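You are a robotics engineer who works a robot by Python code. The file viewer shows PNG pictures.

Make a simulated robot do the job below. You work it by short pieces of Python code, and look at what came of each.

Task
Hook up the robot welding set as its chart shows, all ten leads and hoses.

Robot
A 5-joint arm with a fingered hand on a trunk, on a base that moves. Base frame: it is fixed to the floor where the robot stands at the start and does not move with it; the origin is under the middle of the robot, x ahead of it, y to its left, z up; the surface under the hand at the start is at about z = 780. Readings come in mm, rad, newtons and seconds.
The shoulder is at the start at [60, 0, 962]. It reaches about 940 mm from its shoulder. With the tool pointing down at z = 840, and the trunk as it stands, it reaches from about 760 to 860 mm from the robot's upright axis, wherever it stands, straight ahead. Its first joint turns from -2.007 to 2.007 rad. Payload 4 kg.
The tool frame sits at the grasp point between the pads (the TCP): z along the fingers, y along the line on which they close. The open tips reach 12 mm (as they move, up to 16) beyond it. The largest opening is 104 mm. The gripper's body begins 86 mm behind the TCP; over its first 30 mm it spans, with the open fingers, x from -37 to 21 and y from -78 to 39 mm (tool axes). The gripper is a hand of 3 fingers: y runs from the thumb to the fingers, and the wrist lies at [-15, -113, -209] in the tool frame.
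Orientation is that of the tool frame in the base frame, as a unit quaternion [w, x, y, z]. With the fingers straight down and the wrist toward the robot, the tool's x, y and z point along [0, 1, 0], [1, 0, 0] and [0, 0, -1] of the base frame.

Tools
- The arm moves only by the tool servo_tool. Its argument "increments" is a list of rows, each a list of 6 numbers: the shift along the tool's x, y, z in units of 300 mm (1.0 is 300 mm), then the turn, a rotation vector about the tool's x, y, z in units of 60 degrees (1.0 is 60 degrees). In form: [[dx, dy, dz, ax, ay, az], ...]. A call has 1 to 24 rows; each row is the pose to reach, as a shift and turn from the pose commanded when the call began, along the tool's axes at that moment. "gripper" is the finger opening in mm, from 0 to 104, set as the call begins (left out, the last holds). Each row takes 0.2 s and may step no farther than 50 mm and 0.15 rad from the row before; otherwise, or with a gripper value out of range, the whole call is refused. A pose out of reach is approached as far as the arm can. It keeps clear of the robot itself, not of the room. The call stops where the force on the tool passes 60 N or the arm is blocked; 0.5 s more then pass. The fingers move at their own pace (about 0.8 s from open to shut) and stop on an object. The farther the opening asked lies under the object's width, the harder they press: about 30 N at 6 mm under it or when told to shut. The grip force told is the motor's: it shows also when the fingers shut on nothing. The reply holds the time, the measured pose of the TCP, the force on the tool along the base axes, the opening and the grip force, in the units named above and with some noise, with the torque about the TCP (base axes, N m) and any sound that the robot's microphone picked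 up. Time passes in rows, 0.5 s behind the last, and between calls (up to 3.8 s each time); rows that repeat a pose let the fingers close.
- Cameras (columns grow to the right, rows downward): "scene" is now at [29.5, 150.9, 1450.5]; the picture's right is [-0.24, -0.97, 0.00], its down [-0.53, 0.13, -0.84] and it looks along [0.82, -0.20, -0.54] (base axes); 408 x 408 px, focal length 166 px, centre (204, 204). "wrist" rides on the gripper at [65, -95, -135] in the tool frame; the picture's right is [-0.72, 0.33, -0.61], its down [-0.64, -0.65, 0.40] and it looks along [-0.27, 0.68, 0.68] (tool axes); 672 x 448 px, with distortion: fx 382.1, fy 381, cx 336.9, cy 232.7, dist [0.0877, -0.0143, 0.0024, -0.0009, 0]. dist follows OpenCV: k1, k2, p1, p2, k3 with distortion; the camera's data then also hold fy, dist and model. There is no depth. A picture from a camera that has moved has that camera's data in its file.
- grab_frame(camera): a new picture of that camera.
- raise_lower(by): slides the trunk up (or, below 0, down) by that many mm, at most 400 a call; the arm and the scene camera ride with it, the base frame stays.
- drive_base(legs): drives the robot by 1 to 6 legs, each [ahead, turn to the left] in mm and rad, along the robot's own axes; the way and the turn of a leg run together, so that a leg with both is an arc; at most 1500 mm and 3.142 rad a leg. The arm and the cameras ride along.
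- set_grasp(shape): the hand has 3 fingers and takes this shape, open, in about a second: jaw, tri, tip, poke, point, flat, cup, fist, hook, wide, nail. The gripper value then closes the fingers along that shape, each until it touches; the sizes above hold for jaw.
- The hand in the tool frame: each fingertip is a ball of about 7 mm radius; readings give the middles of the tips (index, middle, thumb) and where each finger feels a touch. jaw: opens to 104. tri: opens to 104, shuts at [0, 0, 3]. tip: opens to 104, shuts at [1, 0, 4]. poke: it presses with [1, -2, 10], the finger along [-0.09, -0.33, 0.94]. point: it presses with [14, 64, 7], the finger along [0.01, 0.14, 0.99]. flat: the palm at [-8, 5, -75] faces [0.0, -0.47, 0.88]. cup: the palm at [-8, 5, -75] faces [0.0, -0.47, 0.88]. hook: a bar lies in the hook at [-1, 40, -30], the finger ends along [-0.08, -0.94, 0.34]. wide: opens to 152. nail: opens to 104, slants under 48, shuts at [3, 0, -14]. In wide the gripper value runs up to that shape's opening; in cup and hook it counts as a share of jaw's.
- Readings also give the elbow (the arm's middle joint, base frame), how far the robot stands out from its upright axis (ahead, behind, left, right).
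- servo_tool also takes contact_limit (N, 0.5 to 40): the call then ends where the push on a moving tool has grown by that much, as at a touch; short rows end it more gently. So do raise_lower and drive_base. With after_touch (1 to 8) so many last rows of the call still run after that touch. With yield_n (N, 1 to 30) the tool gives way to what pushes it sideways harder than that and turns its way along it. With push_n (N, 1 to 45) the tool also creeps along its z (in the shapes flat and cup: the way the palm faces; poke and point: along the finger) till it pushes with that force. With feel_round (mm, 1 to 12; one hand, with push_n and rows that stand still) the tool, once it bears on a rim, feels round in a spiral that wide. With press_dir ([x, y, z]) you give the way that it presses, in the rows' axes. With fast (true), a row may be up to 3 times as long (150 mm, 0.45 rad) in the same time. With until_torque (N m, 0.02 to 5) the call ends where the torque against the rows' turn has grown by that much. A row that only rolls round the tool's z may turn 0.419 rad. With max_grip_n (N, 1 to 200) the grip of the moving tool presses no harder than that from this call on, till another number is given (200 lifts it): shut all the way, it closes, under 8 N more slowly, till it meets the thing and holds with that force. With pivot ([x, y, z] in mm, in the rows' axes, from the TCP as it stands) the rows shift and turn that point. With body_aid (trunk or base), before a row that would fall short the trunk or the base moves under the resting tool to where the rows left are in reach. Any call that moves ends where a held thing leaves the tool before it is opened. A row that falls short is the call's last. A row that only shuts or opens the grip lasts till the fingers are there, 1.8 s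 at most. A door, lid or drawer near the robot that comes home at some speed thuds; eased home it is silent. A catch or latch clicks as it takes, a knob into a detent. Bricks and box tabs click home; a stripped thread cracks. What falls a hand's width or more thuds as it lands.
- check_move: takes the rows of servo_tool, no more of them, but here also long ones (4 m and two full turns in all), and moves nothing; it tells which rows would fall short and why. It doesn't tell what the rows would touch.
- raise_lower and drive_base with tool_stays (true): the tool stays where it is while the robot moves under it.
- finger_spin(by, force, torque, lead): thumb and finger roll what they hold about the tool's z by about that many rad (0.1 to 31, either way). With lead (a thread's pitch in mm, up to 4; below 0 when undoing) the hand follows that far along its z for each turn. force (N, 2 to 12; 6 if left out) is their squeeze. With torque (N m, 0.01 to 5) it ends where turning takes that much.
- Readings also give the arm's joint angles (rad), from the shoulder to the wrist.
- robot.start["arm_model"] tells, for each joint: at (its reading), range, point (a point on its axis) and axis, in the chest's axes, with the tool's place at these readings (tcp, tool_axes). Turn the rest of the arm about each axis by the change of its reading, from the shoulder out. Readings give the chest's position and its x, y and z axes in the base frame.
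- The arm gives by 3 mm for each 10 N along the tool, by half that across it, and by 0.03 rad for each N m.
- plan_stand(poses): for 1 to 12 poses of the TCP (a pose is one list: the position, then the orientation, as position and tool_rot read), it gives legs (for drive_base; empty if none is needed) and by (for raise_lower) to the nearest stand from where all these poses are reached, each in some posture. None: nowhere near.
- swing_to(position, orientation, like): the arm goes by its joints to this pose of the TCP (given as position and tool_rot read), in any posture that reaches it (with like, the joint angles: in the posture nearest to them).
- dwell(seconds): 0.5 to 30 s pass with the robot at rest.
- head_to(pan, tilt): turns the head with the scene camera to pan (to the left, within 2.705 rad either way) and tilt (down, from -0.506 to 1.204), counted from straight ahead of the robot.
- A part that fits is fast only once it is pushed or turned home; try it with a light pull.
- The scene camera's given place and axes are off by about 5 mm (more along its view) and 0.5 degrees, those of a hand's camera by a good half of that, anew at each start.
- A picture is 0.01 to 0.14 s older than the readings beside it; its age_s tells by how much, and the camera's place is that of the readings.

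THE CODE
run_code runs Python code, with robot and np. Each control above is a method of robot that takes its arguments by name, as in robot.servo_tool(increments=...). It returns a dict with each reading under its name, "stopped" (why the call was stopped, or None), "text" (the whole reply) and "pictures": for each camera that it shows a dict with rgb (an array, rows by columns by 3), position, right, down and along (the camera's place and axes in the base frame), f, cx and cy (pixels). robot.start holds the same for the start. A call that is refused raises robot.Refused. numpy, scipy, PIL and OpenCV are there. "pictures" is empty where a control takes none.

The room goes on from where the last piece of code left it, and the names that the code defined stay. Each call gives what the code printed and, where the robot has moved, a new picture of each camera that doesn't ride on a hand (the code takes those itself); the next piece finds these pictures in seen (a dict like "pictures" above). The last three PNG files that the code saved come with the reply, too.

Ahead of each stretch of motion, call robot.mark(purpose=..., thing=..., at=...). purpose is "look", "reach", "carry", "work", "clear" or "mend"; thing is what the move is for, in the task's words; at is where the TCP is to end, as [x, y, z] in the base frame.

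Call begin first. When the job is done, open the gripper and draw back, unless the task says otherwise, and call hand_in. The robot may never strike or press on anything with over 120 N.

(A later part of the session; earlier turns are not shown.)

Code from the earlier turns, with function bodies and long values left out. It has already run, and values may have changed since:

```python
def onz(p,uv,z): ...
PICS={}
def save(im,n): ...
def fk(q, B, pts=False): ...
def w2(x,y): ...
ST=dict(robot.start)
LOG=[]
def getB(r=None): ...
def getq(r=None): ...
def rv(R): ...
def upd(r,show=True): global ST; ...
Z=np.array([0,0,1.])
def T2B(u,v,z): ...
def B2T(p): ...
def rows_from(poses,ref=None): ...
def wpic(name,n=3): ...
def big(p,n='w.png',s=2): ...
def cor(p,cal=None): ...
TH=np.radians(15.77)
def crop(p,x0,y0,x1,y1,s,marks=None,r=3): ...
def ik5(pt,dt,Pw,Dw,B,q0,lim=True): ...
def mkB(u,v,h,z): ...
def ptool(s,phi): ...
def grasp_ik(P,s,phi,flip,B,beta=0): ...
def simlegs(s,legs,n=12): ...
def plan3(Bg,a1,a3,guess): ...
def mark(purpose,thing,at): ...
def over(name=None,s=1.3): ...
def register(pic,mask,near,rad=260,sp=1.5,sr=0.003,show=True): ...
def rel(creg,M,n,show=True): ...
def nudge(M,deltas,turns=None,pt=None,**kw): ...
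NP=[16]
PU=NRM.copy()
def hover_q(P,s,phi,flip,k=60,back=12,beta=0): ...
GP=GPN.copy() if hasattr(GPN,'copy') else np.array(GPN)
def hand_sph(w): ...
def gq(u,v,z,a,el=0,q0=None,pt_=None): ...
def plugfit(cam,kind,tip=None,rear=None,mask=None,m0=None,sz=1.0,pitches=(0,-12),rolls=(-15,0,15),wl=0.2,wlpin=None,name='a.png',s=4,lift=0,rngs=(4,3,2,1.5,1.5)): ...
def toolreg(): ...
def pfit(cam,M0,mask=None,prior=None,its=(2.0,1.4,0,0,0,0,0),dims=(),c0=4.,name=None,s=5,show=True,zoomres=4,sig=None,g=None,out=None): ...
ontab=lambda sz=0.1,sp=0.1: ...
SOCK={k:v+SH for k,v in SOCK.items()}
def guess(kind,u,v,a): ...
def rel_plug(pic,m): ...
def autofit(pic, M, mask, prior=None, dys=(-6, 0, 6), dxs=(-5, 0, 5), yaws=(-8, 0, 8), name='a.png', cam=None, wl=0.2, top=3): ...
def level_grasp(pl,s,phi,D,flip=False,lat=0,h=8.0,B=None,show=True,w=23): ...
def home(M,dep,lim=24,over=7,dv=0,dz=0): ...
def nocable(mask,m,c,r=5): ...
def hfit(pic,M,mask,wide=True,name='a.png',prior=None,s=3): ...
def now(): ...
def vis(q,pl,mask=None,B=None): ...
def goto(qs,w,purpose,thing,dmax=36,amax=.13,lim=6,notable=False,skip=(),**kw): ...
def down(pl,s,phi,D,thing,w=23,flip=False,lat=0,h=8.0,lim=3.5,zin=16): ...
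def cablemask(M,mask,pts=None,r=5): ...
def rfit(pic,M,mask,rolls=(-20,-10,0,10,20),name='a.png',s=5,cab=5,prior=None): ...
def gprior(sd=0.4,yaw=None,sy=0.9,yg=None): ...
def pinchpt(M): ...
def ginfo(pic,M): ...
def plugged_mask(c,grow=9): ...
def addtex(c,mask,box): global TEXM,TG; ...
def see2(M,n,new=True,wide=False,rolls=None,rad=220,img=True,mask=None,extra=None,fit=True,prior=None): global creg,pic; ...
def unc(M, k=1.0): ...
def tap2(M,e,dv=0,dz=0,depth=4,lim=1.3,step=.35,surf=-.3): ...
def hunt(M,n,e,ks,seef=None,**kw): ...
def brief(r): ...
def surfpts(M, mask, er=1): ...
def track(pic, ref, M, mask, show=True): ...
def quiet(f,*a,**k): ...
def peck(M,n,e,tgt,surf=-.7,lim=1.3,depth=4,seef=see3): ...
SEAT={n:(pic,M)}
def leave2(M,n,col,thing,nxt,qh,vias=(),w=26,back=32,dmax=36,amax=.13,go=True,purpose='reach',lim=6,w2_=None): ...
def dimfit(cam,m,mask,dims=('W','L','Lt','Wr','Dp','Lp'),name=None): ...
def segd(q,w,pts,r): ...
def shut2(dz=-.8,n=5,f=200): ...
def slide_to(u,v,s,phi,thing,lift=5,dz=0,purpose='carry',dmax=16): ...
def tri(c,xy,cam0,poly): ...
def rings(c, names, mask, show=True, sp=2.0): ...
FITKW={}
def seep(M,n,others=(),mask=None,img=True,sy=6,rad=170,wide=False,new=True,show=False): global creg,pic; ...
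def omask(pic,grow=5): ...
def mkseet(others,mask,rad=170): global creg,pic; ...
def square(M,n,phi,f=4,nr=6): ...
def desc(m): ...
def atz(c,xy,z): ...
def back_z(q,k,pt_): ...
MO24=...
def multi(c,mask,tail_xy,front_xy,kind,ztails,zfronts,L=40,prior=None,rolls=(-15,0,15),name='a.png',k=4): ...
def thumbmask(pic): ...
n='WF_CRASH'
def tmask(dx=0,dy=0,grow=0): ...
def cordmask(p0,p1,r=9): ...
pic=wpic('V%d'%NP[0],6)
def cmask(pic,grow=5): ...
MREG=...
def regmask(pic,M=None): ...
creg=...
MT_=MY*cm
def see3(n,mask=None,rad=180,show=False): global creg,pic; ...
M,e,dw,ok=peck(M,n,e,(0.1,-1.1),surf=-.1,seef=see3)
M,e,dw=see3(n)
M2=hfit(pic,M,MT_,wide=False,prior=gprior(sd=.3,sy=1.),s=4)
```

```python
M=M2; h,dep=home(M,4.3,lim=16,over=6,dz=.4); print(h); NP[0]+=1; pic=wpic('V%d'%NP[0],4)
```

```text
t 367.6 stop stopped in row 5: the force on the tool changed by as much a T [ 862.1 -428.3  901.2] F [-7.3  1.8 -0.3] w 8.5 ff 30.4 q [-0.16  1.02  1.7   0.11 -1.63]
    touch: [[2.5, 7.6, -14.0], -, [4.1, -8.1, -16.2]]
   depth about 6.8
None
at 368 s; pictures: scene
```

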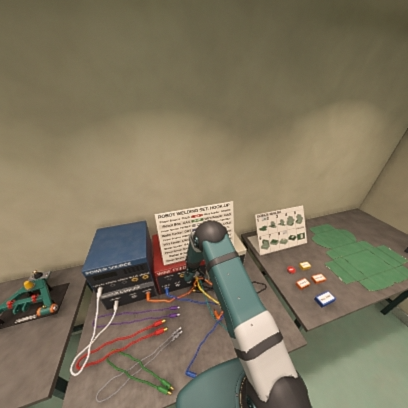

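```python
M,e,dw=see3(n); M2=hfit(pic,M,MT_,wide=False,prior=gprior(sd=.3,sy=1.5),s=4); rel(creg,M2,n); big(pic); print(ST['text'])
p,R_=toolreg(); S_=hand_sph(8); dd=-((S_[:,:3]@R_.T+p-SOCK[n])@PU)-S_[:,3]; print([(int(i),round(dd[i],1)) for i in np.argsort(dd)[:8]])
F=np.array(ST['ft_force']); T=np.array(ST['wrist_torque']); print('torque',B2T(T))
```

```text
track [-2.07 -0.12  0.34  0.81] res 1.8 tip [-25.    0.4  -6.6]
   tip(depth,left,up) [ 5.8  0.4 -2. ] dir [0.5 0.6]
   cost 0.8   A [  2.2  -1.  -16.3] D 18.2 phi 16.3 yaw -1.3 tip [-26.1  -0.8  -8. ]
   tip(depth,left,up) [6.3 0.4 0.1] dir [0.4 4.5]
t: 367.6
position: [946.1, -177.9, 901.2]
tool_rot: [0.215, -0.16, 0.921, -0.281]
ft_force: [-7.5, -0.2, -0.3]
wrist_torque: [-0.02, -0.06, 0.06]
gripper_width: 8.5
finger_force: 30.4
shape: nail
fingertips: [[4.2, 10.6, -14.3], [-9.1, -2.2, -59.1], [3.5, -12.1, -16.1]]
touch: [[2.5, 7.6, -14.0], -, [4.1, -8.1, -16.2]]
joint angles: [-0.155, 1.016, 0.0, 1.703, 0.0, 0.112, -1.627]
elbow: [713.1, -234.3, 1436.8]
joints allow a turn about the tool's z of: [0.349, -0.175]
trunk travel left (down, up): [-803.0, 187.0]
robot x, y, heading: [368.1, -369.1, 0.235]
stands out: [618.0, 286.0, 326.0, 326.0]
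chest position: [368.2, -368.4, 1290.2]
chest axes: [[0.9721, 0.2344, 0.0007], [-0.2344, 0.9721, -0.0003], [-0.0008, 0.0001, 1.0]]
head pan, tilt: [-0.241, 0.574]
stops so far: 1, the hardest at 66 N
stopped in row 5: the force on the tool changed by as much as was asked; the commanded pose now lies on the row's line, as far along as the tool got
[(19, np.float64(4.8)), (18, np.float64(5.3)), (36, np.float64(6.1)), (20, np.float64(6.2)), (17, np.float64(6.7)), (21, np.float64(7.5)), (16, np.float64(8.1)), (22, np.float64(8.9))]
torque [-0.036 -0.052  0.06 ]
at 368 s; pictures: a.png, w.png
```

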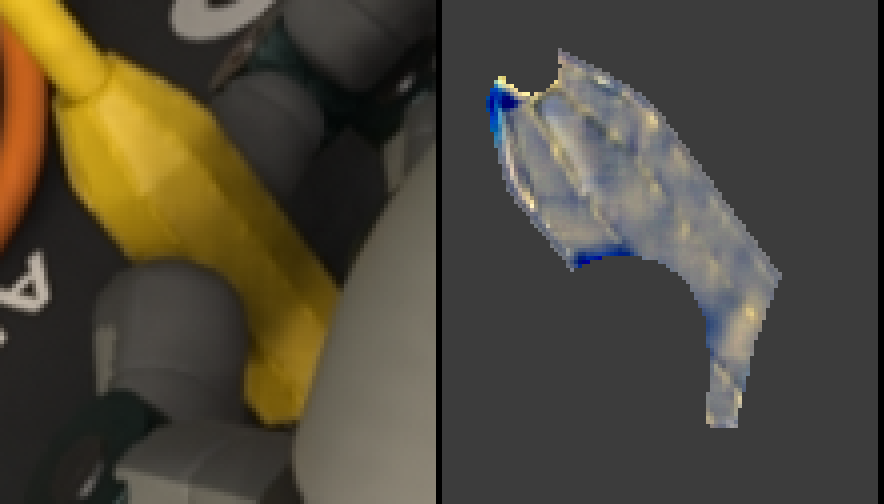

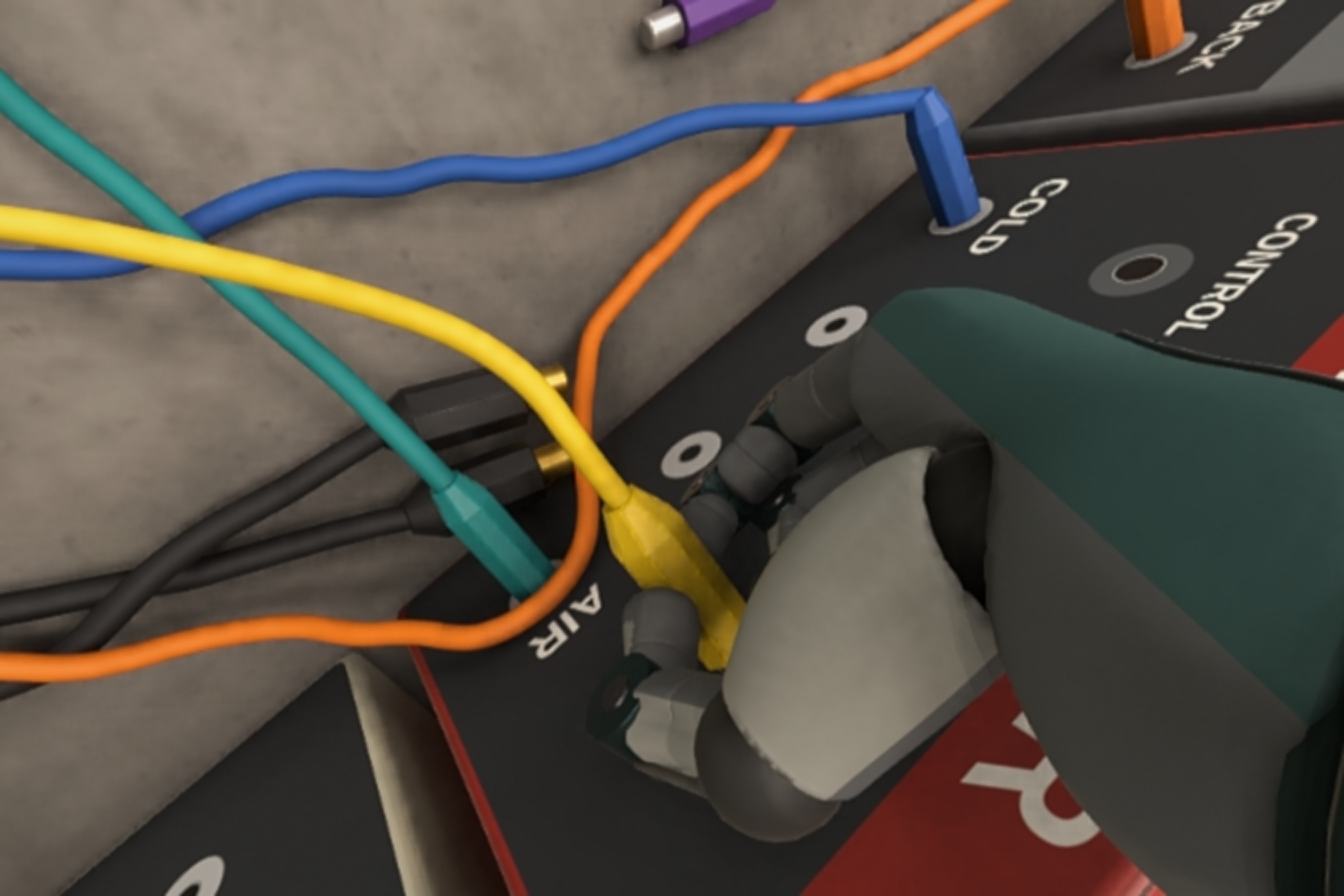

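```python
M=M2; M,dd=square(M,n,25,f=6); print(dd)
NP[0]+=1; pic=wpic('V%d'%NP[0],5); M=hfit(pic,M,MT_,wide=True,prior=gprior(sd=.3,sy=1.5),s=4); creg=register(pic,regmask(pic,M),SOCK[n],rad=180); p,R_,e=rel(creg,M,n)
dd=-((S_[:,:3]@R_.T+p-SOCK[n])@PU)-S_[:,3]; print([(int(i),round(dd[i],1)) for i in np.argsort(dd)[:3]])
```

```text
swing [0.2 1.8] turn 5.6 home room [('WF', 2.5, 19), ('chart', 45.1, 38)]
t 369.1 stop None T [ 862.9 -428.6  903.2] F [-6.7 -0.3 -4.4] w 7.8 ff 29.3 q [-0.16  1.    1.74  0.04 -1.71]
    touch: [[2.4, 6.8, -13.5], -, [4.0, -8.3, -15.8]]
-0.9747075532861015
   cost 0.76   A [  2.2  -1.  -15.9] D 18.4 phi 22.6 yaw -1.2 tip [-25.3  -1.   -4.4]
reg [2.4 0.4 0.8] [ 0.16 -0.26 -0.04] sd [0. 0. 0.] 4097 2.8
   tip(depth,left,up) [ 6.3  0.5 -0.3] dir [1.  2.2]
[(19, np.float64(8.0)), (18, np.float64(8.5)), (17, np.float64(9.7))]
at 369 s; pictures: scene, a.png
```

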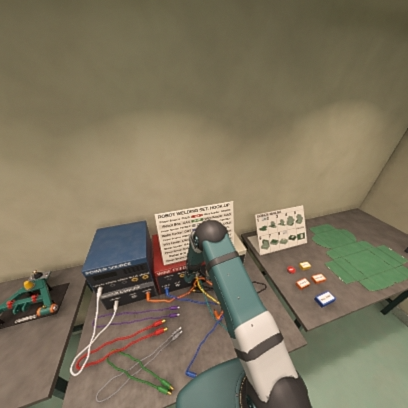

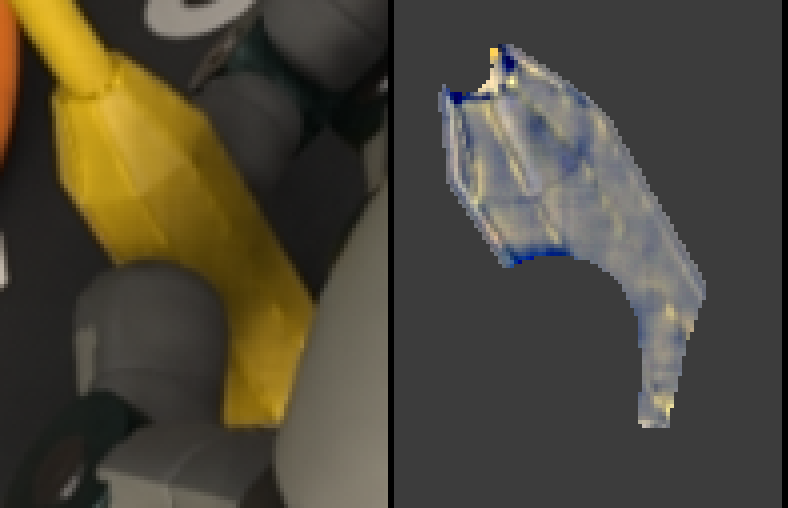

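```python
r=nudge(M,[(.5,0,-.7),(2,0,-.8),(4,0,-.8),(6,0,-.8),(8,0,-.8),(9.5,0,-.8)],contact_limit=20); print(r.get('heard'))
NP[0]+=1; pic=wpic('V%d'%NP[0],5); M=hfit(pic,M,MT_,wide=True,prior=gprior(sd=.3,sy=1.5),s=4); creg=register(pic,regmask(pic,M),SOCK[n],rad=180); p,R_,e=rel(creg,M,n)
dd=-((S_[:,:3]@R_.T+p-SOCK[n])@PU)-S_[:,3]; print([(int(i),round(dd[i],1)) for i in np.argsort(dd)[:3]])
```

```text
t 370.8 stop None T [ 868.9 -427.7  902.4] F [-15.7  -0.8  -1.4] w 8.4 ff 29.9 q [-0.16  1.02  1.71  0.07 -1.72]
    touch: [[2.4, 7.0, -12.7], -, [5.4, -7.5, -16.1]]
    heard: snap
snap
   cost 0.77   A [  2.2  -0.7 -15.6] D 16.3 phi 24.5 yaw 0.3 tip [-22.9  -0.1  -4.2]
reg [2.2 0.2 1.2] [ 0.08 -0.11 -0.08] sd [0. 0. 0.] 4695 3.0
   tip(depth,left,up) [ 9.8  1.  -2.2] dir [ 1.2 -0.5]
[(19, np.float64(2.6)), (18, np.float64(3.1)), (17, np.float64(4.2))]
at 371 s; pictures: scene, a.png
```

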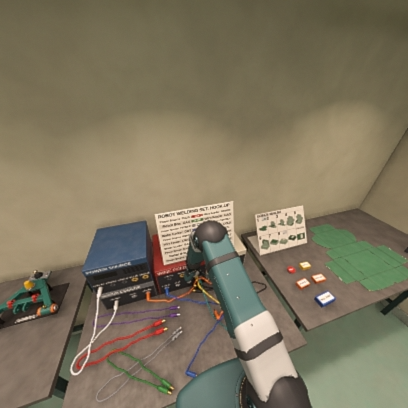

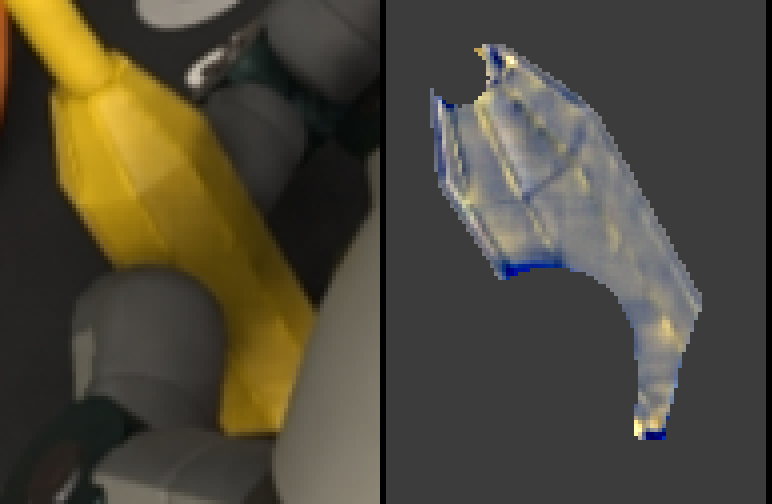

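```python
SEAT[n]=(pic,M); S=over(); save(crop(S,170,260,270,370,10),'s.png'); now()
```

```text
[06:03]
at 371 s; pictures: o2.png, s.png
```

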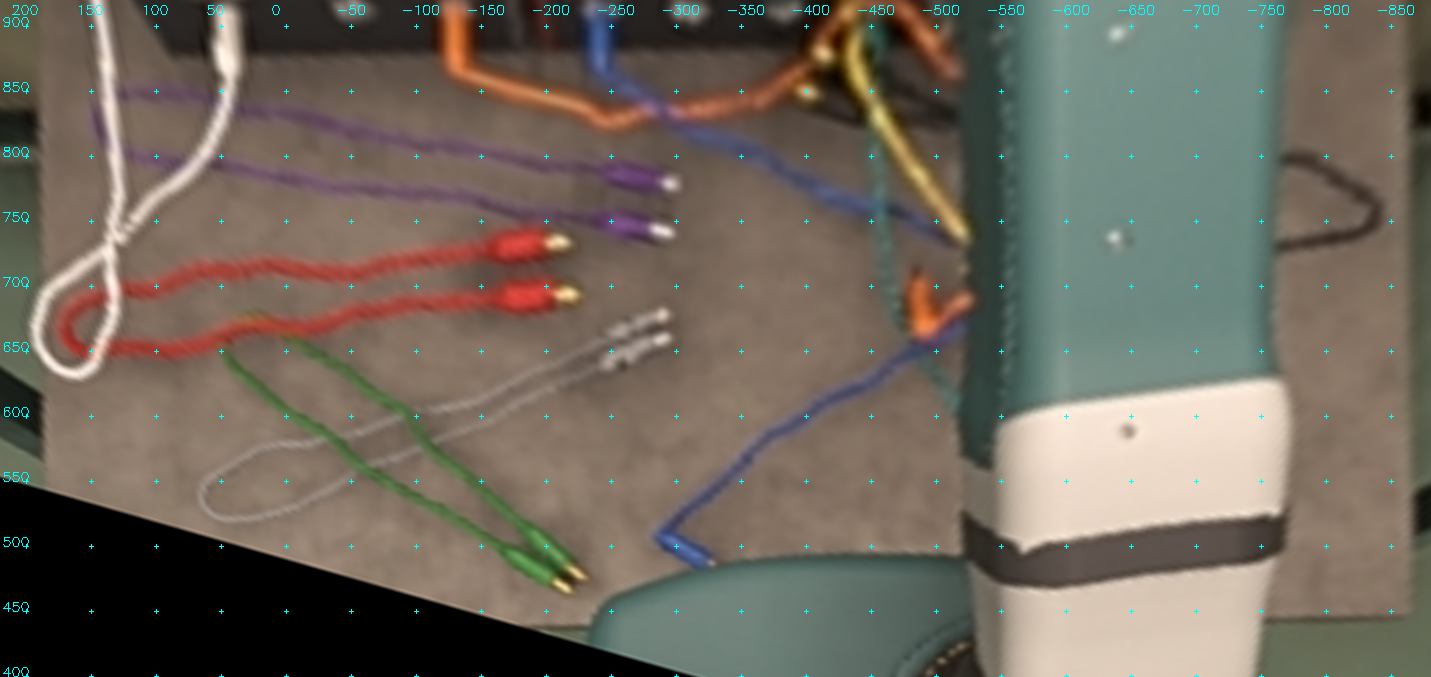

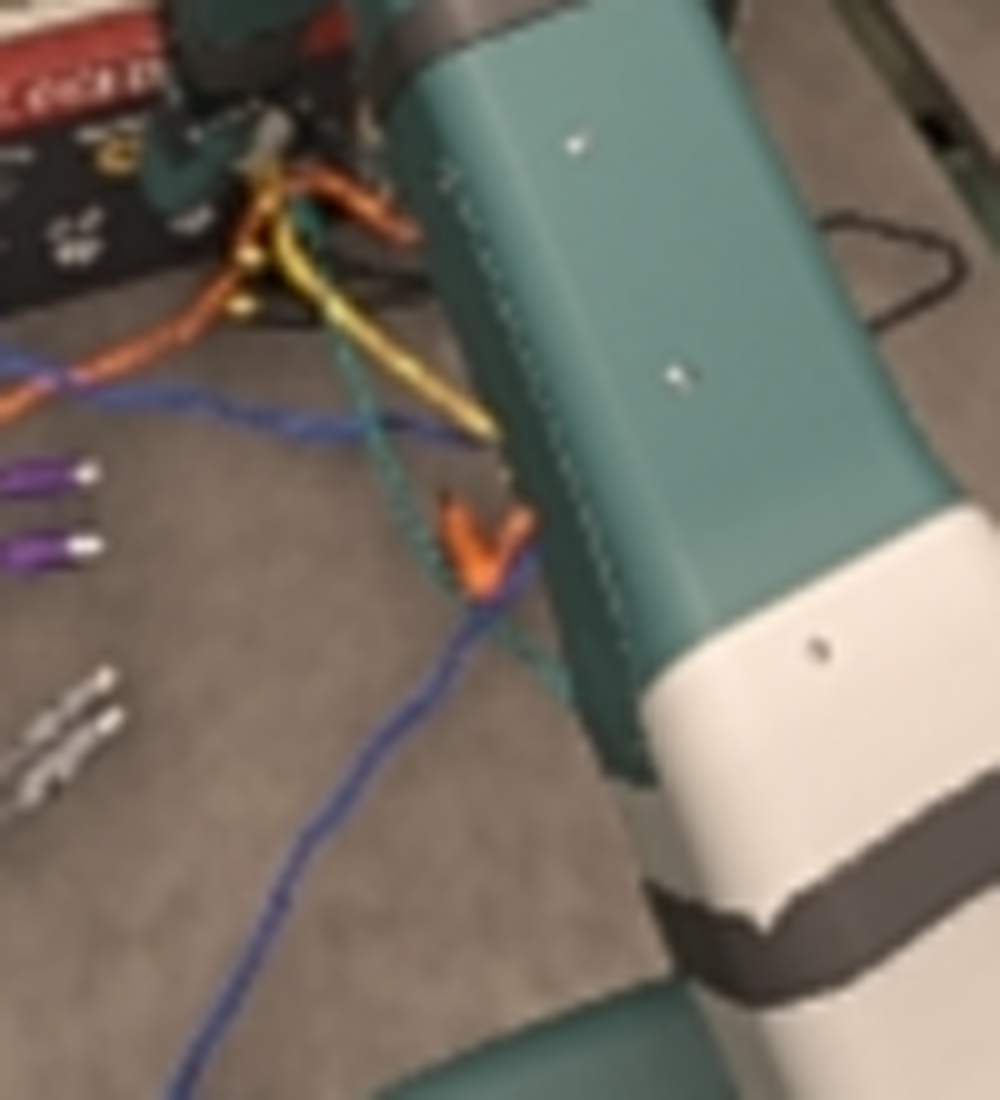

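```python
ptn=ptool(-1,25)[0]; v1=gq(775,-440,955,0,-3,pt_=ptn); qh=gq(700,-490,868,5,-25,q0=v1,pt_=ptn); pl=guess('hose',683,-488,8); print(qh.round(2),vis(qh,pl))
leave2(M,n,'yellow','yellow lead plug','orange hose plug',qh,[v1],w=24,back=34,w2_=23)
```

```text
[-0.04  1.03  1.92  0.28 -1.93] (9.0, [310.0, 267.0])
release [('WF', 6.7, (19, 0)), ('chart', 49.1, (46, 0)), ('RB', 54.5, (27, 0))]
path [('WF_CRASH', 51.2, (0, 0)), ('table', 67.3, (2, 60)), ('WF', 88.3, (19, 0))]
t 375.3 stop None T [ 790.9 -442.1  946. ] F [0.4 1.3 0.3] w 24.0 ff 0.0 q [-0.15  0.8   2.04 -0.01 -1.72]
path [('WF_CRASH', 48.4, (0, 0)), ('table', 68.8, (2, 60)), ('WF', 84.4, (19, 0))]
t 377.0 stop None T [ 702.6 -499.5  857.1] F [ 0.6 -0.2  0.7] w 23.3 ff 0.0 q [-0.03  1.03  1.92  0.28 -1.94]
at 377 s; pictures: scene
```

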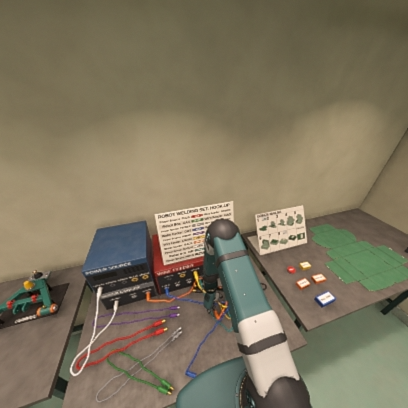

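```python
NP[0]+=1; pw=wpic('H%d'%NP[0]); big(pw); S=over(); now()
```

```text
[06:03]
at 377 s; pictures: w.png, o2.png
```

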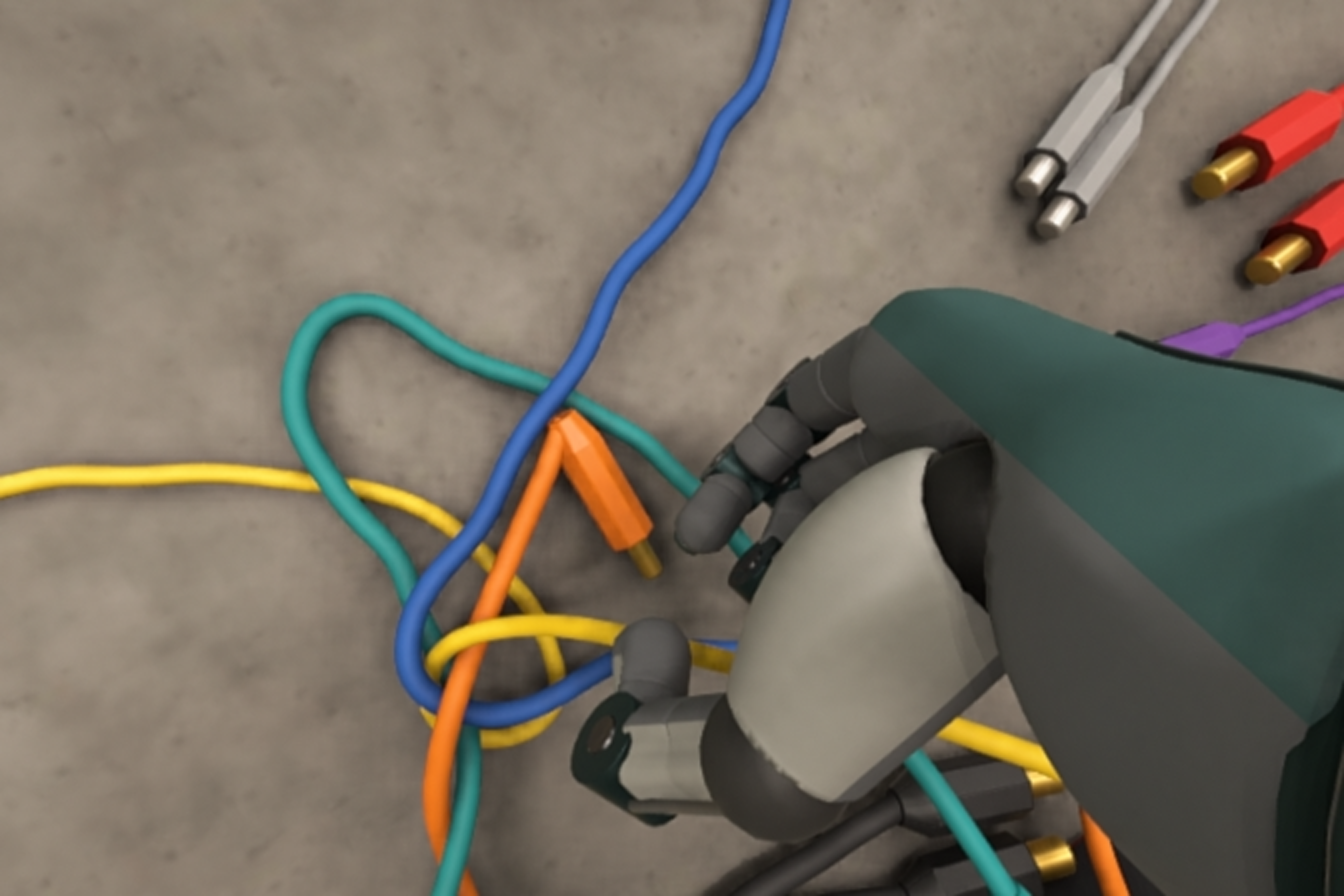

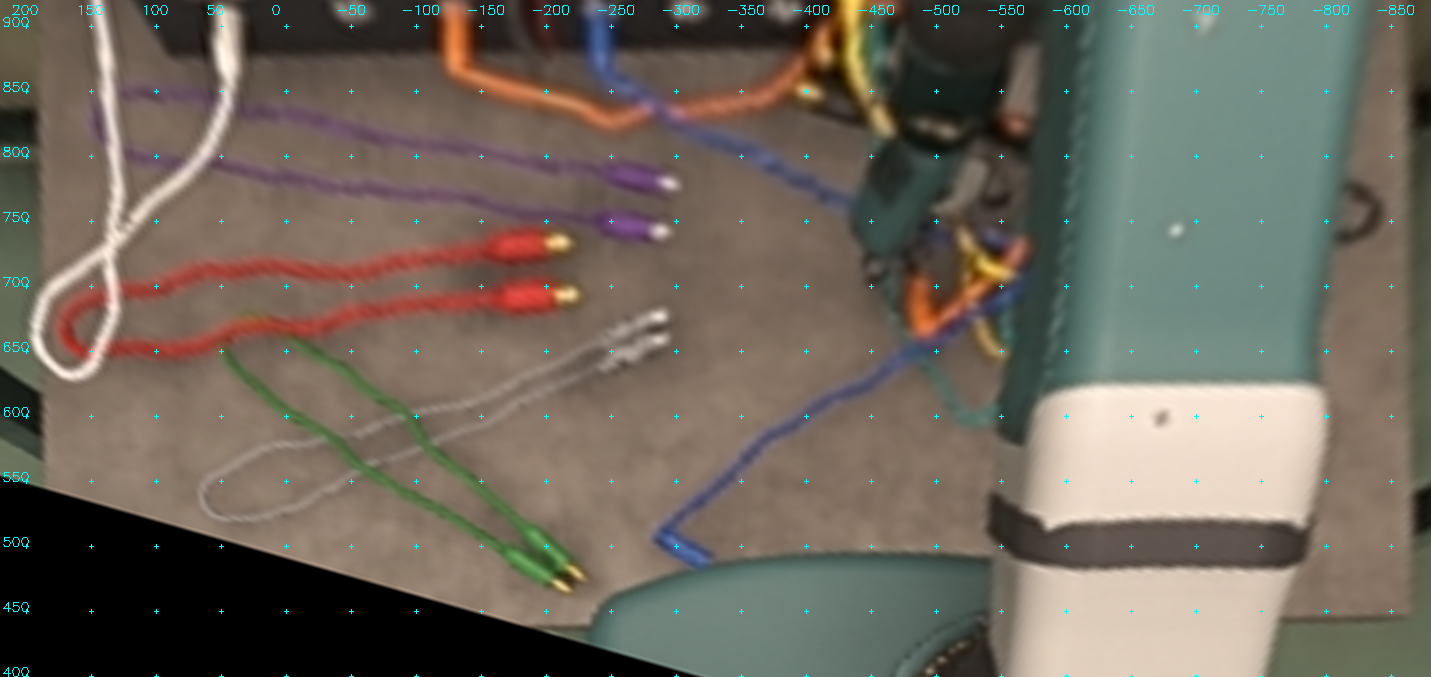

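```python
c=cor(pw); cm=cordmask((545,450),(500,570),6)
oA=multi(c,MO24*cm,(563/2,416/2),(634/2,540/2),'hose',(790,800,810),(788,794),rolls=(-15,5)); PWo=pw
S=PICS['S']; print(B2T(onz(c,[w2(563,416)],800)[0]))
```

```text
0.72 mid [ 677.  -486.   792.2] ang 3.9 pitch -15.0 tip [ 711. -484.  783.] tail [ 652. -488.  799.]
0.72 mid [ 676.8 -486.2  793.3] ang 4.0 pitch -15.5 tip [ 711. -484.  784.] tail [ 652. -488.  800.]
0.72 mid [ 676.9 -486.2  793.1] ang 4.0 pitch -15.6 tip [ 711. -484.  784.] tail [ 652. -488.  800.]
0.72 mid [ 676.7 -486.3  793.9] ang 3.9 pitch -15.8 tip [ 711. -484.  784.] tail [ 652. -488.  801.]
best 0.72 mid [ 676.7 -486.3  793.8] ang 4.0 pitch -15.9 tip [ 711. -484.  784.] tail [ 652. -488.  801.]
[ 651.509 -487.198  800.   ]
at 377 s; pictures: a.png
```

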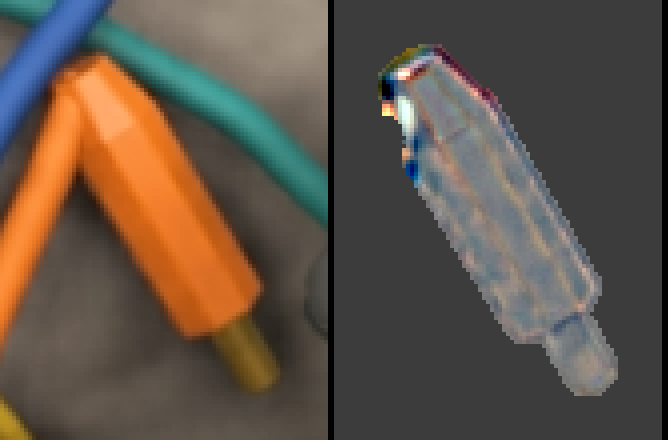

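```python
Bg=mkB(178,-120,-20,getB()[3]); legs=plan3(Bg,-50,-50,[-1.3,-260]); print(legs)
qup=gq(640,-440,965,-35,-10,pt_=ptool(-1,20)[0]); print(qup.round(2))
tr=simlegs(getB()[:3],legs); T=B2T(np.c_[tr[:,:2],np.zeros(len(tr))]); print('max u',T[:,0].max(),np.hypot(T[:,0]-480,T[:,1]-135).min(),np.hypot(T[:,0]-480,T[:,1]+800).min())
print([B2T(fk(qup,np.r_[t,1290])[0]).round(0).tolist() for t in tr[::4]])
for nm,kind,u,v,a in (('blue','hose',497,-305,-120),('green1','hose',492,-205,-130),('green2','hose',480,-190,-130),('purp','ctl',778,-269,-99),('red','pow',727,-180,-86),('grey','ctl',655,-265,-62),('orange','hose',677,-486,4)):
    P=T2B(u,v,788); print(nm,[(ph,round(grasp_ik(P,-1,ph,False,Bg)[1],1),round(grasp_ik(P,-1,ph,False,Bg)[2]-a)) for ph in (-18,0,15,30)],grasp_ik(P,-1,30,False,Bg)[0].round(2))
```

```text
[[-50.0, -1.4731888806938183], [-266.09710731534756, 0.0], [-50.0, 1.1643614533344582]]
[-0.14  0.66  2.34  0.01 -1.05]
max u 253.96049833777468 390.10265767901495 412.0232481755866
[[640.0, -448.0, 952.0], [583.0, -626.0, 952.0], [447.0, -756.0, 952.0], [267.0, -807.0, 952.0], [262.0, -719.0, 952.0], [256.0, -630.0, 952.0], [251.0, -542.0, 952.0], [389.0, -480.0, 952.0], [493.0, -371.0, 952.0], [548.0, -230.0, 952.0]]
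blue [(-18, np.float64(0.0), -30), (0, np.float64(0.0), -5), (15, np.float64(0.0), 16), (30, np.float64(0.0), 33)] [ 0.19  1.5   2.25 -1.41 -0.76]
green1 [(-18, np.float64(0.0), -2), (0, np.float64(0.0), 22), (15, np.float64(0.0), 44), (30, np.float64(0.0), 61)] [-0.13  1.58  2.31 -1.55 -0.76]
green2 [(-18, np.float64(0.0), 0), (0, np.float64(0.0), 25), (15, np.float64(0.0), 47), (30, np.float64(0.0), 64)] [-0.18  1.61  2.33 -1.6  -0.76]
purp [(-18, np.float64(0.0), -29), (0, np.float64(0.0), -6), (15, np.float64(0.0), 14), (30, np.float64(0.0), 30)] [-0.13  1.4   1.63 -0.69 -0.76]
red [(-18, np.float64(0.0), -34), (0, np.float64(0.0), -11), (15, np.float64(0.0), 10), (30, np.float64(0.0), 26)] [-0.28  1.37  1.84 -0.87 -0.76]
grey [(-18, np.float64(0.0), -70), (0, np.float64(0.0), -47), (15, np.float64(0.0), -26), (30, np.float64(0.0), -10)] [-0.08  1.38  1.99 -1.03 -0.76]
orange [(-18, np.float64(0.0), -157), (0, np.float64(0.0), -134), (15, np.float64(0.0), -113), (30, np.float64(0.0), -98)] [ 0.3   1.4   1.62 -0.68 -0.76]
at 377 s; pictures: none, as the robot has not moved
```

```python
goto([qup],23,'reach','blue hose plug',dmax=40,amax=.14)
mark('reach','blue hose plug (drive to the left stand)',fk(qup,Bg)[0]); r=upd(robot.drive_base(legs=legs),False); brief(r); B=getB(); print(B2T(np.r_[B[:2],0]),np.degrees(B[2]-TH))
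```

```text
path [('table', 69.3, (2, 0)), ('WF_CRASH', 106.1, (46, 0)), ('WF', 123.7, (51, 0))]
t 379.0 stop None T [ 639.1 -447.2  952.8] F [0.7 0.  0.5] w 23.3 ff 0.0 q [-0.14  0.66  2.35  0.01 -1.05]
t 387.6 stop None T [ 546.6 -214.3  952.6] F [0.3 1.1 0.5] w 23.3 ff 0.2 q [-0.14  0.66  2.34  0.01 -1.05]
[ 174.727 -111.119    0.   ] -18.978563652732607
at 388 s; pictures: scene
```

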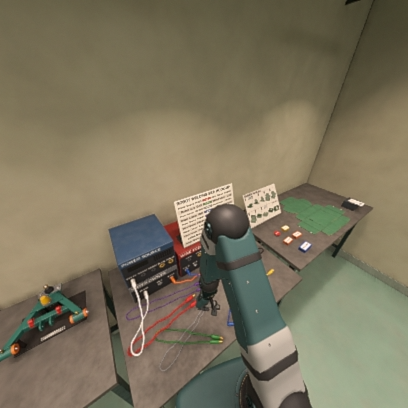

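```python
S=over(); NP[0]+=1; pw=wpic('H%d'%NP[0]); big(pw); print(ST['robot x, y, heading'],ST['chest position']); now()
```

```text
[198.5, -60.4, -0.056] [198.2, -58.5, 1290.6]
[06:06]
at 388 s; pictures: o2.png, w.png
```

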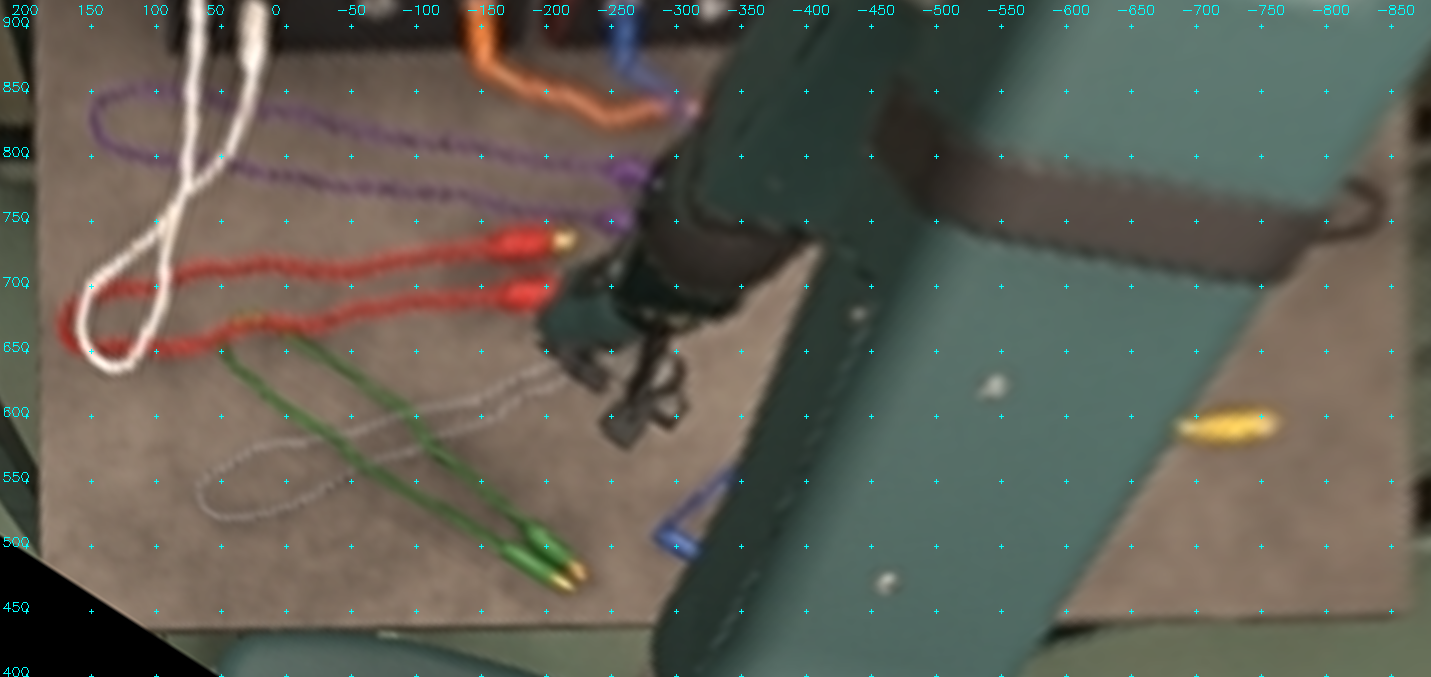

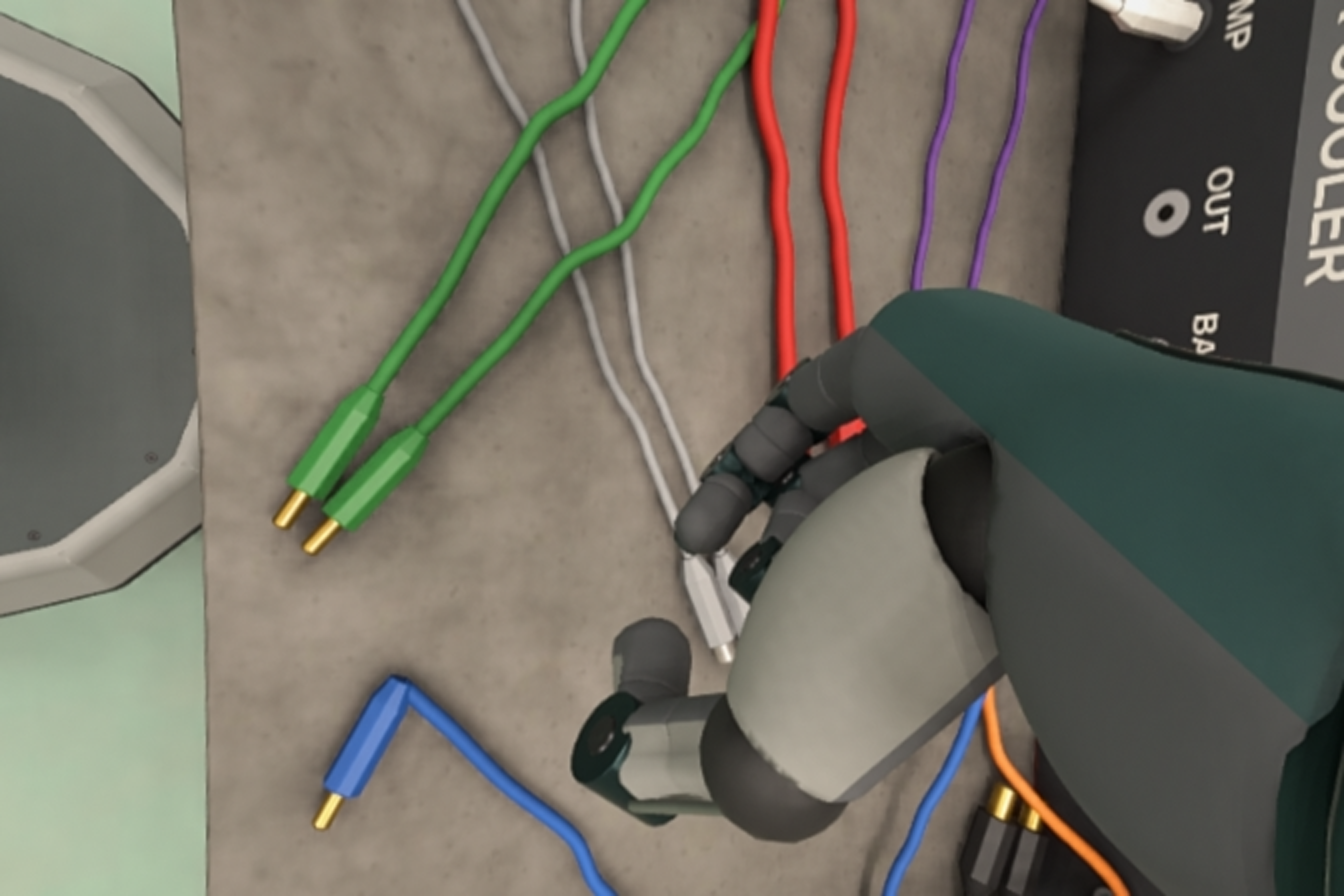

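```python
c=cor(pw); cr=register(pw,MREG*cmask(pw)*plugged_mask(c),SOCK['WC_OUT'],rad=200)
def tfit2(pic,kind,tip,rear,mask=None,name='a.png',cab=5,sz=.5,sp=1.5):
    c=cor(pic); mask=MO24 if mask is None else mask; m=quiet(plugfit,c,kind,tip,rear,mask=mask,name=None,pitches=(0,))
    m,cost=pfit(c,m,nocable(mask,m,c,cab),prior=ontab(sz,sp),its=(1.4,1,0,0,0,0),name=name,s=3,show=False); print(round(cost,2),desc(m)); return m
bB=tfit2(pw,'hose',(320,827),(400,680),cab=7); g1=tfit2(pw,'hose',(308,552),(421,428),name='b.png'); g2=tfit2(pw,'hose',(279,526),(374,388),name=None)
bh=[atz(c,(405,690),786),atz(c,(500,780),784),atz(c,(570,835),784)]
for ph in (0,8,16,24):
    q=level_grasp(bB,-1,ph,26); print('   hose',segd(q,23,bh,3.6))
```

```text
reg [ 0.4 -0.9  0.6] [ 0.24 -0.36 -0.03] sd [0.3 0.2 0.2] 4374 1.8
0.5 mid [ 492.9 -303.8  787.4] ang -118.9 pitch 0.2 tip [ 476. -335.  788.] tail [ 506. -281.  787.]
0.49 mid [ 495.3 -197.3  787.3] ang -131.8 pitch 0.4 tip [ 472. -224.  788.] tail [ 513. -178.  787.]
0.56 mid [ 481.5 -183.2  787.4] ang -122.6 pitch 0.4 tip [ 462. -213.  788.] tail [ 496. -161.  787.]
phi 0 e 0.0 off -6.7 q [ 0.29  1.4   2.25 -1.16  0.  ] own (2.5, 24) [('WF_COLD', 301.3, 6), ('WF_AIR', 319.0, 6)]
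   hose (-1.0, 1)
phi 8 e 0.0 off 5.0 q [ 0.27  1.4   2.25 -1.17 -0.23] own (2.5, 24) [('WF_COLD', 294.9, 6), ('WF_AIR', 319.4, 6)]
   hose (-4.7, 1)
phi 16 e 0.0 off 15.9 q [ 0.25  1.42  2.25 -1.22 -0.44] own (1.9, 24) [('WF_COLD', 291.6, 6), ('WF_CRASH', 322.3, 36)]
   hose (-6.1, 1)
phi 24 e 0.0 off 25.3 q [ 0.23  1.45  2.25 -1.32 -0.64] own (0.9, 24) [('WF_COLD', 291.3, 6), ('WC_BACK', 320.7, 10)]
   hose (-7.8, 0)
at 388 s; pictures: a.png, b.png
```

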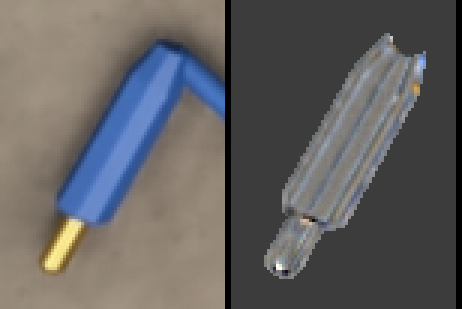

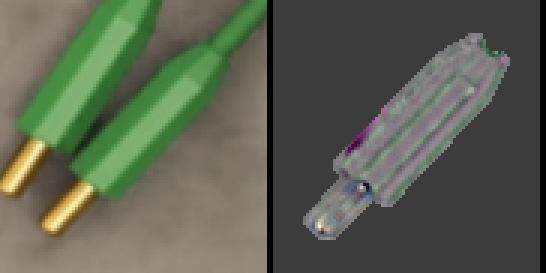

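```python
pl=bB; ph=1; P=pl[0]-pl[1]*24.5; qh=hover_q(P,-1,ph,False,45,-8); print(vis(qh,pl,MO24))
goto([qh],23,'reach','blue hose plug',dmax=34,amax=.13)
```

```text
(0.0, [300.0, 326.0])
path [('table', 44.4, (0, 30)), ('WF_COLD', 251.2, (6, 13)), ('WC_BACK', 262.5, (6, 8))]
t 390.9 stop None T [ 489.3 -309.8  816.2] F [0.5 0.1 0.3] w 23.3 ff 0.1 q [ 0.32  1.26  2.37 -1.14 -0.04]
at 391 s; pictures: scene
```

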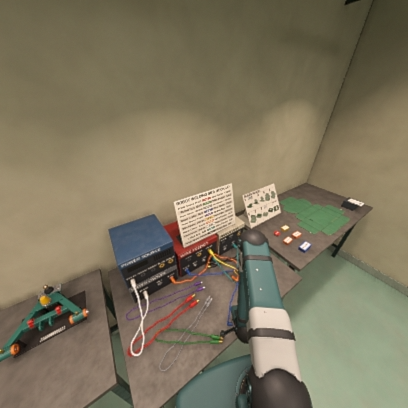

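```python
def refit(pl,mask=None,name='a.png',cab=6,sz=.5,sp=1.5,n=3):
    global pw
    NP[0]+=1; pw=wpic('H%d'%NP[0],n); c=cor(pw); mask=MO24 if mask is None else mask; mk_=nocable(mask,pl,c,cab)
    m=quiet(autofit,pw,pl,mk_,prior=ontab(sz,sp),cam=c,name=None,dys=(-3,3),dxs=(-2,2),yaws=(-4,4),top=2); m,cost=pfit(c,m,nocable(mask,m,c,cab),prior=ontab(sz,sp),its=(1,0,0,0),name=name,s=3,show=False,**FITKW); print(round(cost,2),desc(m)); return m
pl2=refit(pl)
if np.linalg.norm(pl2[0]-pl[0])<4:
    pl=pl2; down(pl,-1,ph,24.5,'blue hose plug'); pl2=refit(pl,name='b.png'); Mt=rel_plug(pw,pl2); save(crop(pw,230,200,430,420,4),'w.png')
```

```text
0.29 mid [ 495.6 -305.2  787.3] ang -118.3 pitch -0.8 tip [ 479. -336.  787.] tail [ 508. -282.  788.]
phi 1 e 0.0 off -6.0 q [ 0.29  1.4   2.25 -1.15 -0.03] own (2.5, 24) [('WF_COLD', 299.2, 6), ('WF_AIR', 316.0, 6)]
path [('table', 10.4, (0, 60)), ('WF_COLD', 298.5, (6, 49)), ('WF_CRASH', 314.8, (6, 22))]
own (2.5, 24)
t 394.1 stop stopped in row 11: the force on the tool changed by as much  T [ 497.1 -302.8  773.1] F [-0.2  0.1  0.5] w 23.4 ff 0.0 q [ 0.29  1.4   2.25 -1.15 -0.03]
    touch: [[5.4, 15.2, -6.3], -, -]
left [0.3 0.  0.6]
0.87 mid [ 499.5 -305.   787. ] ang -116.9 pitch 0.4 tip [ 483. -337.  787.] tail [ 511. -282.  787.]
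   A [  3.2   2.7 -13.6] D 23.0 phi 0.6 yaw 4.7 tip [-34.9   7.8 -13.2]
at 394 s; pictures: scene, a.png, b.png, w.png
```

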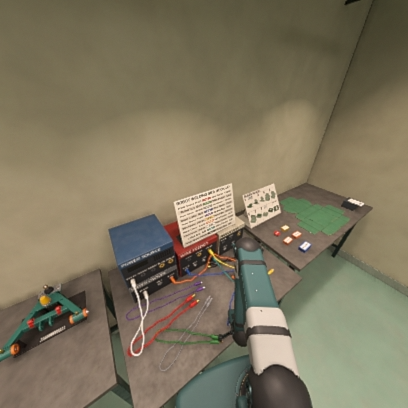

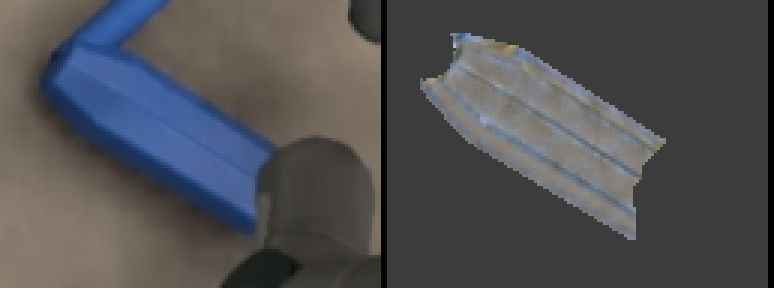

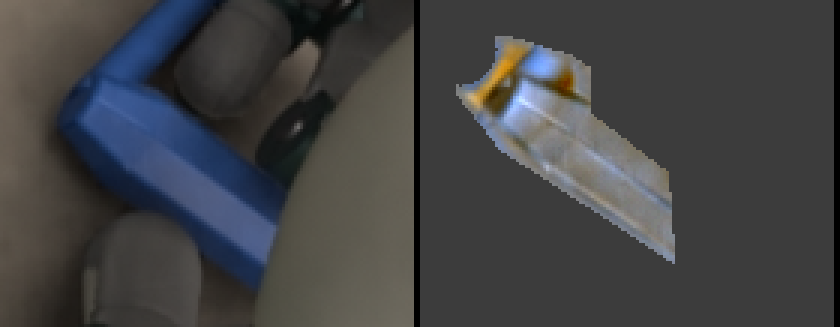

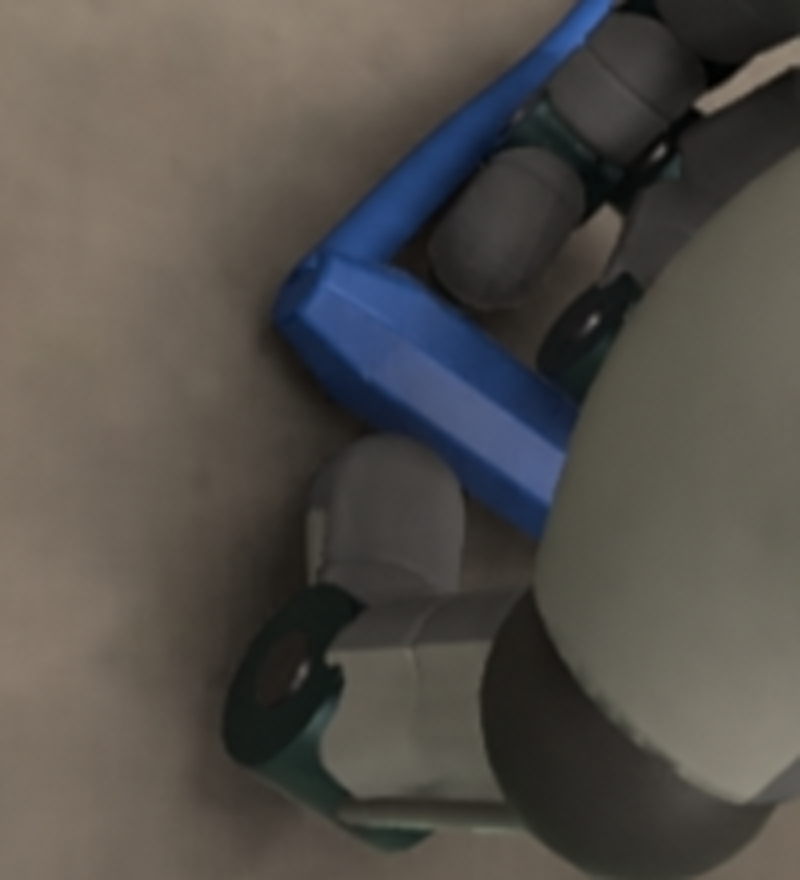

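```python
def grip_pivot(s,lean,thing,shift=(0,0,0),f=8,dz=-.2,step=4.5):
    r=upd(robot.servo_tool(increments=[[0]*6]*3,gripper=2,max_grip_n=f),False); brief(r)
    B=getB(); q=getq(); p0,R0=fk(q,B); G=p0+R0@GP; zt=R0.T@Z; phi0=np.degrees(np.arctan2(s*zt[0],-zt[2])); n=int(max(3,abs(lean-phi0)/step+1.5)); out=[]
    for x in (1-np.cos(np.linspace(0,np.pi,n+1)[1:]))/2*.5+np.linspace(0,.5,n+1)[1:]:
        q,e=ik5(GP,ptool(s,phi0+(lean-phi0)*x)[1],G+np.array(shift)*x+Z*dz*min(1,2*x),Z,B,q); out.append(fk(q,B))
    mark('work',thing+', swivel it in the pinch',out[-1][0]); r=upd(robot.servo_tool(increments=rows_from(out,(p0,R0))),False); brief(r)
    r=upd(robot.servo_tool(increments=[[0]*6]*3,max_grip_n=200),False); brief(r)
grip_pivot(-1,32,'blue hose plug')
NP[0]+=1; pw=wpic('G%d'%NP[0],6); save(crop(pw,250,200,420,400,5),'w.png')
```

```text
t 395.8 stop None T [ 497.1 -303.   773.4] F [-0.4 -1.3  2.3] w 9.4 ff 7.8 q [ 0.29  1.4   2.25 -1.15 -0.03]
    touch: [[4.1, 7.6, -11.5], -, [4.1, -8.0, -14.9]]
t 397.8 stop None T [ 499.4 -309.5  778.8] F [ 0.6 -2.   6.7] w 8.8 ff 7.4 q [ 0.22  1.5   2.24 -1.42 -0.8 ]
    touch: [[3.2, 6.7, -14.1], -, [3.2, -8.4, -14.9]]
t 398.6 stop None T [ 499.4 -309.   778.6] F [ 1.1 -1.8  6.4] w 8.8 ff 30.0 q [ 0.21  1.5   2.24 -1.43 -0.8 ]
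    touch: [[2.7, 6.7, -13.6], -, [2.6, -7.9, -16.0]]
at 399 s; pictures: scene, w.png
```

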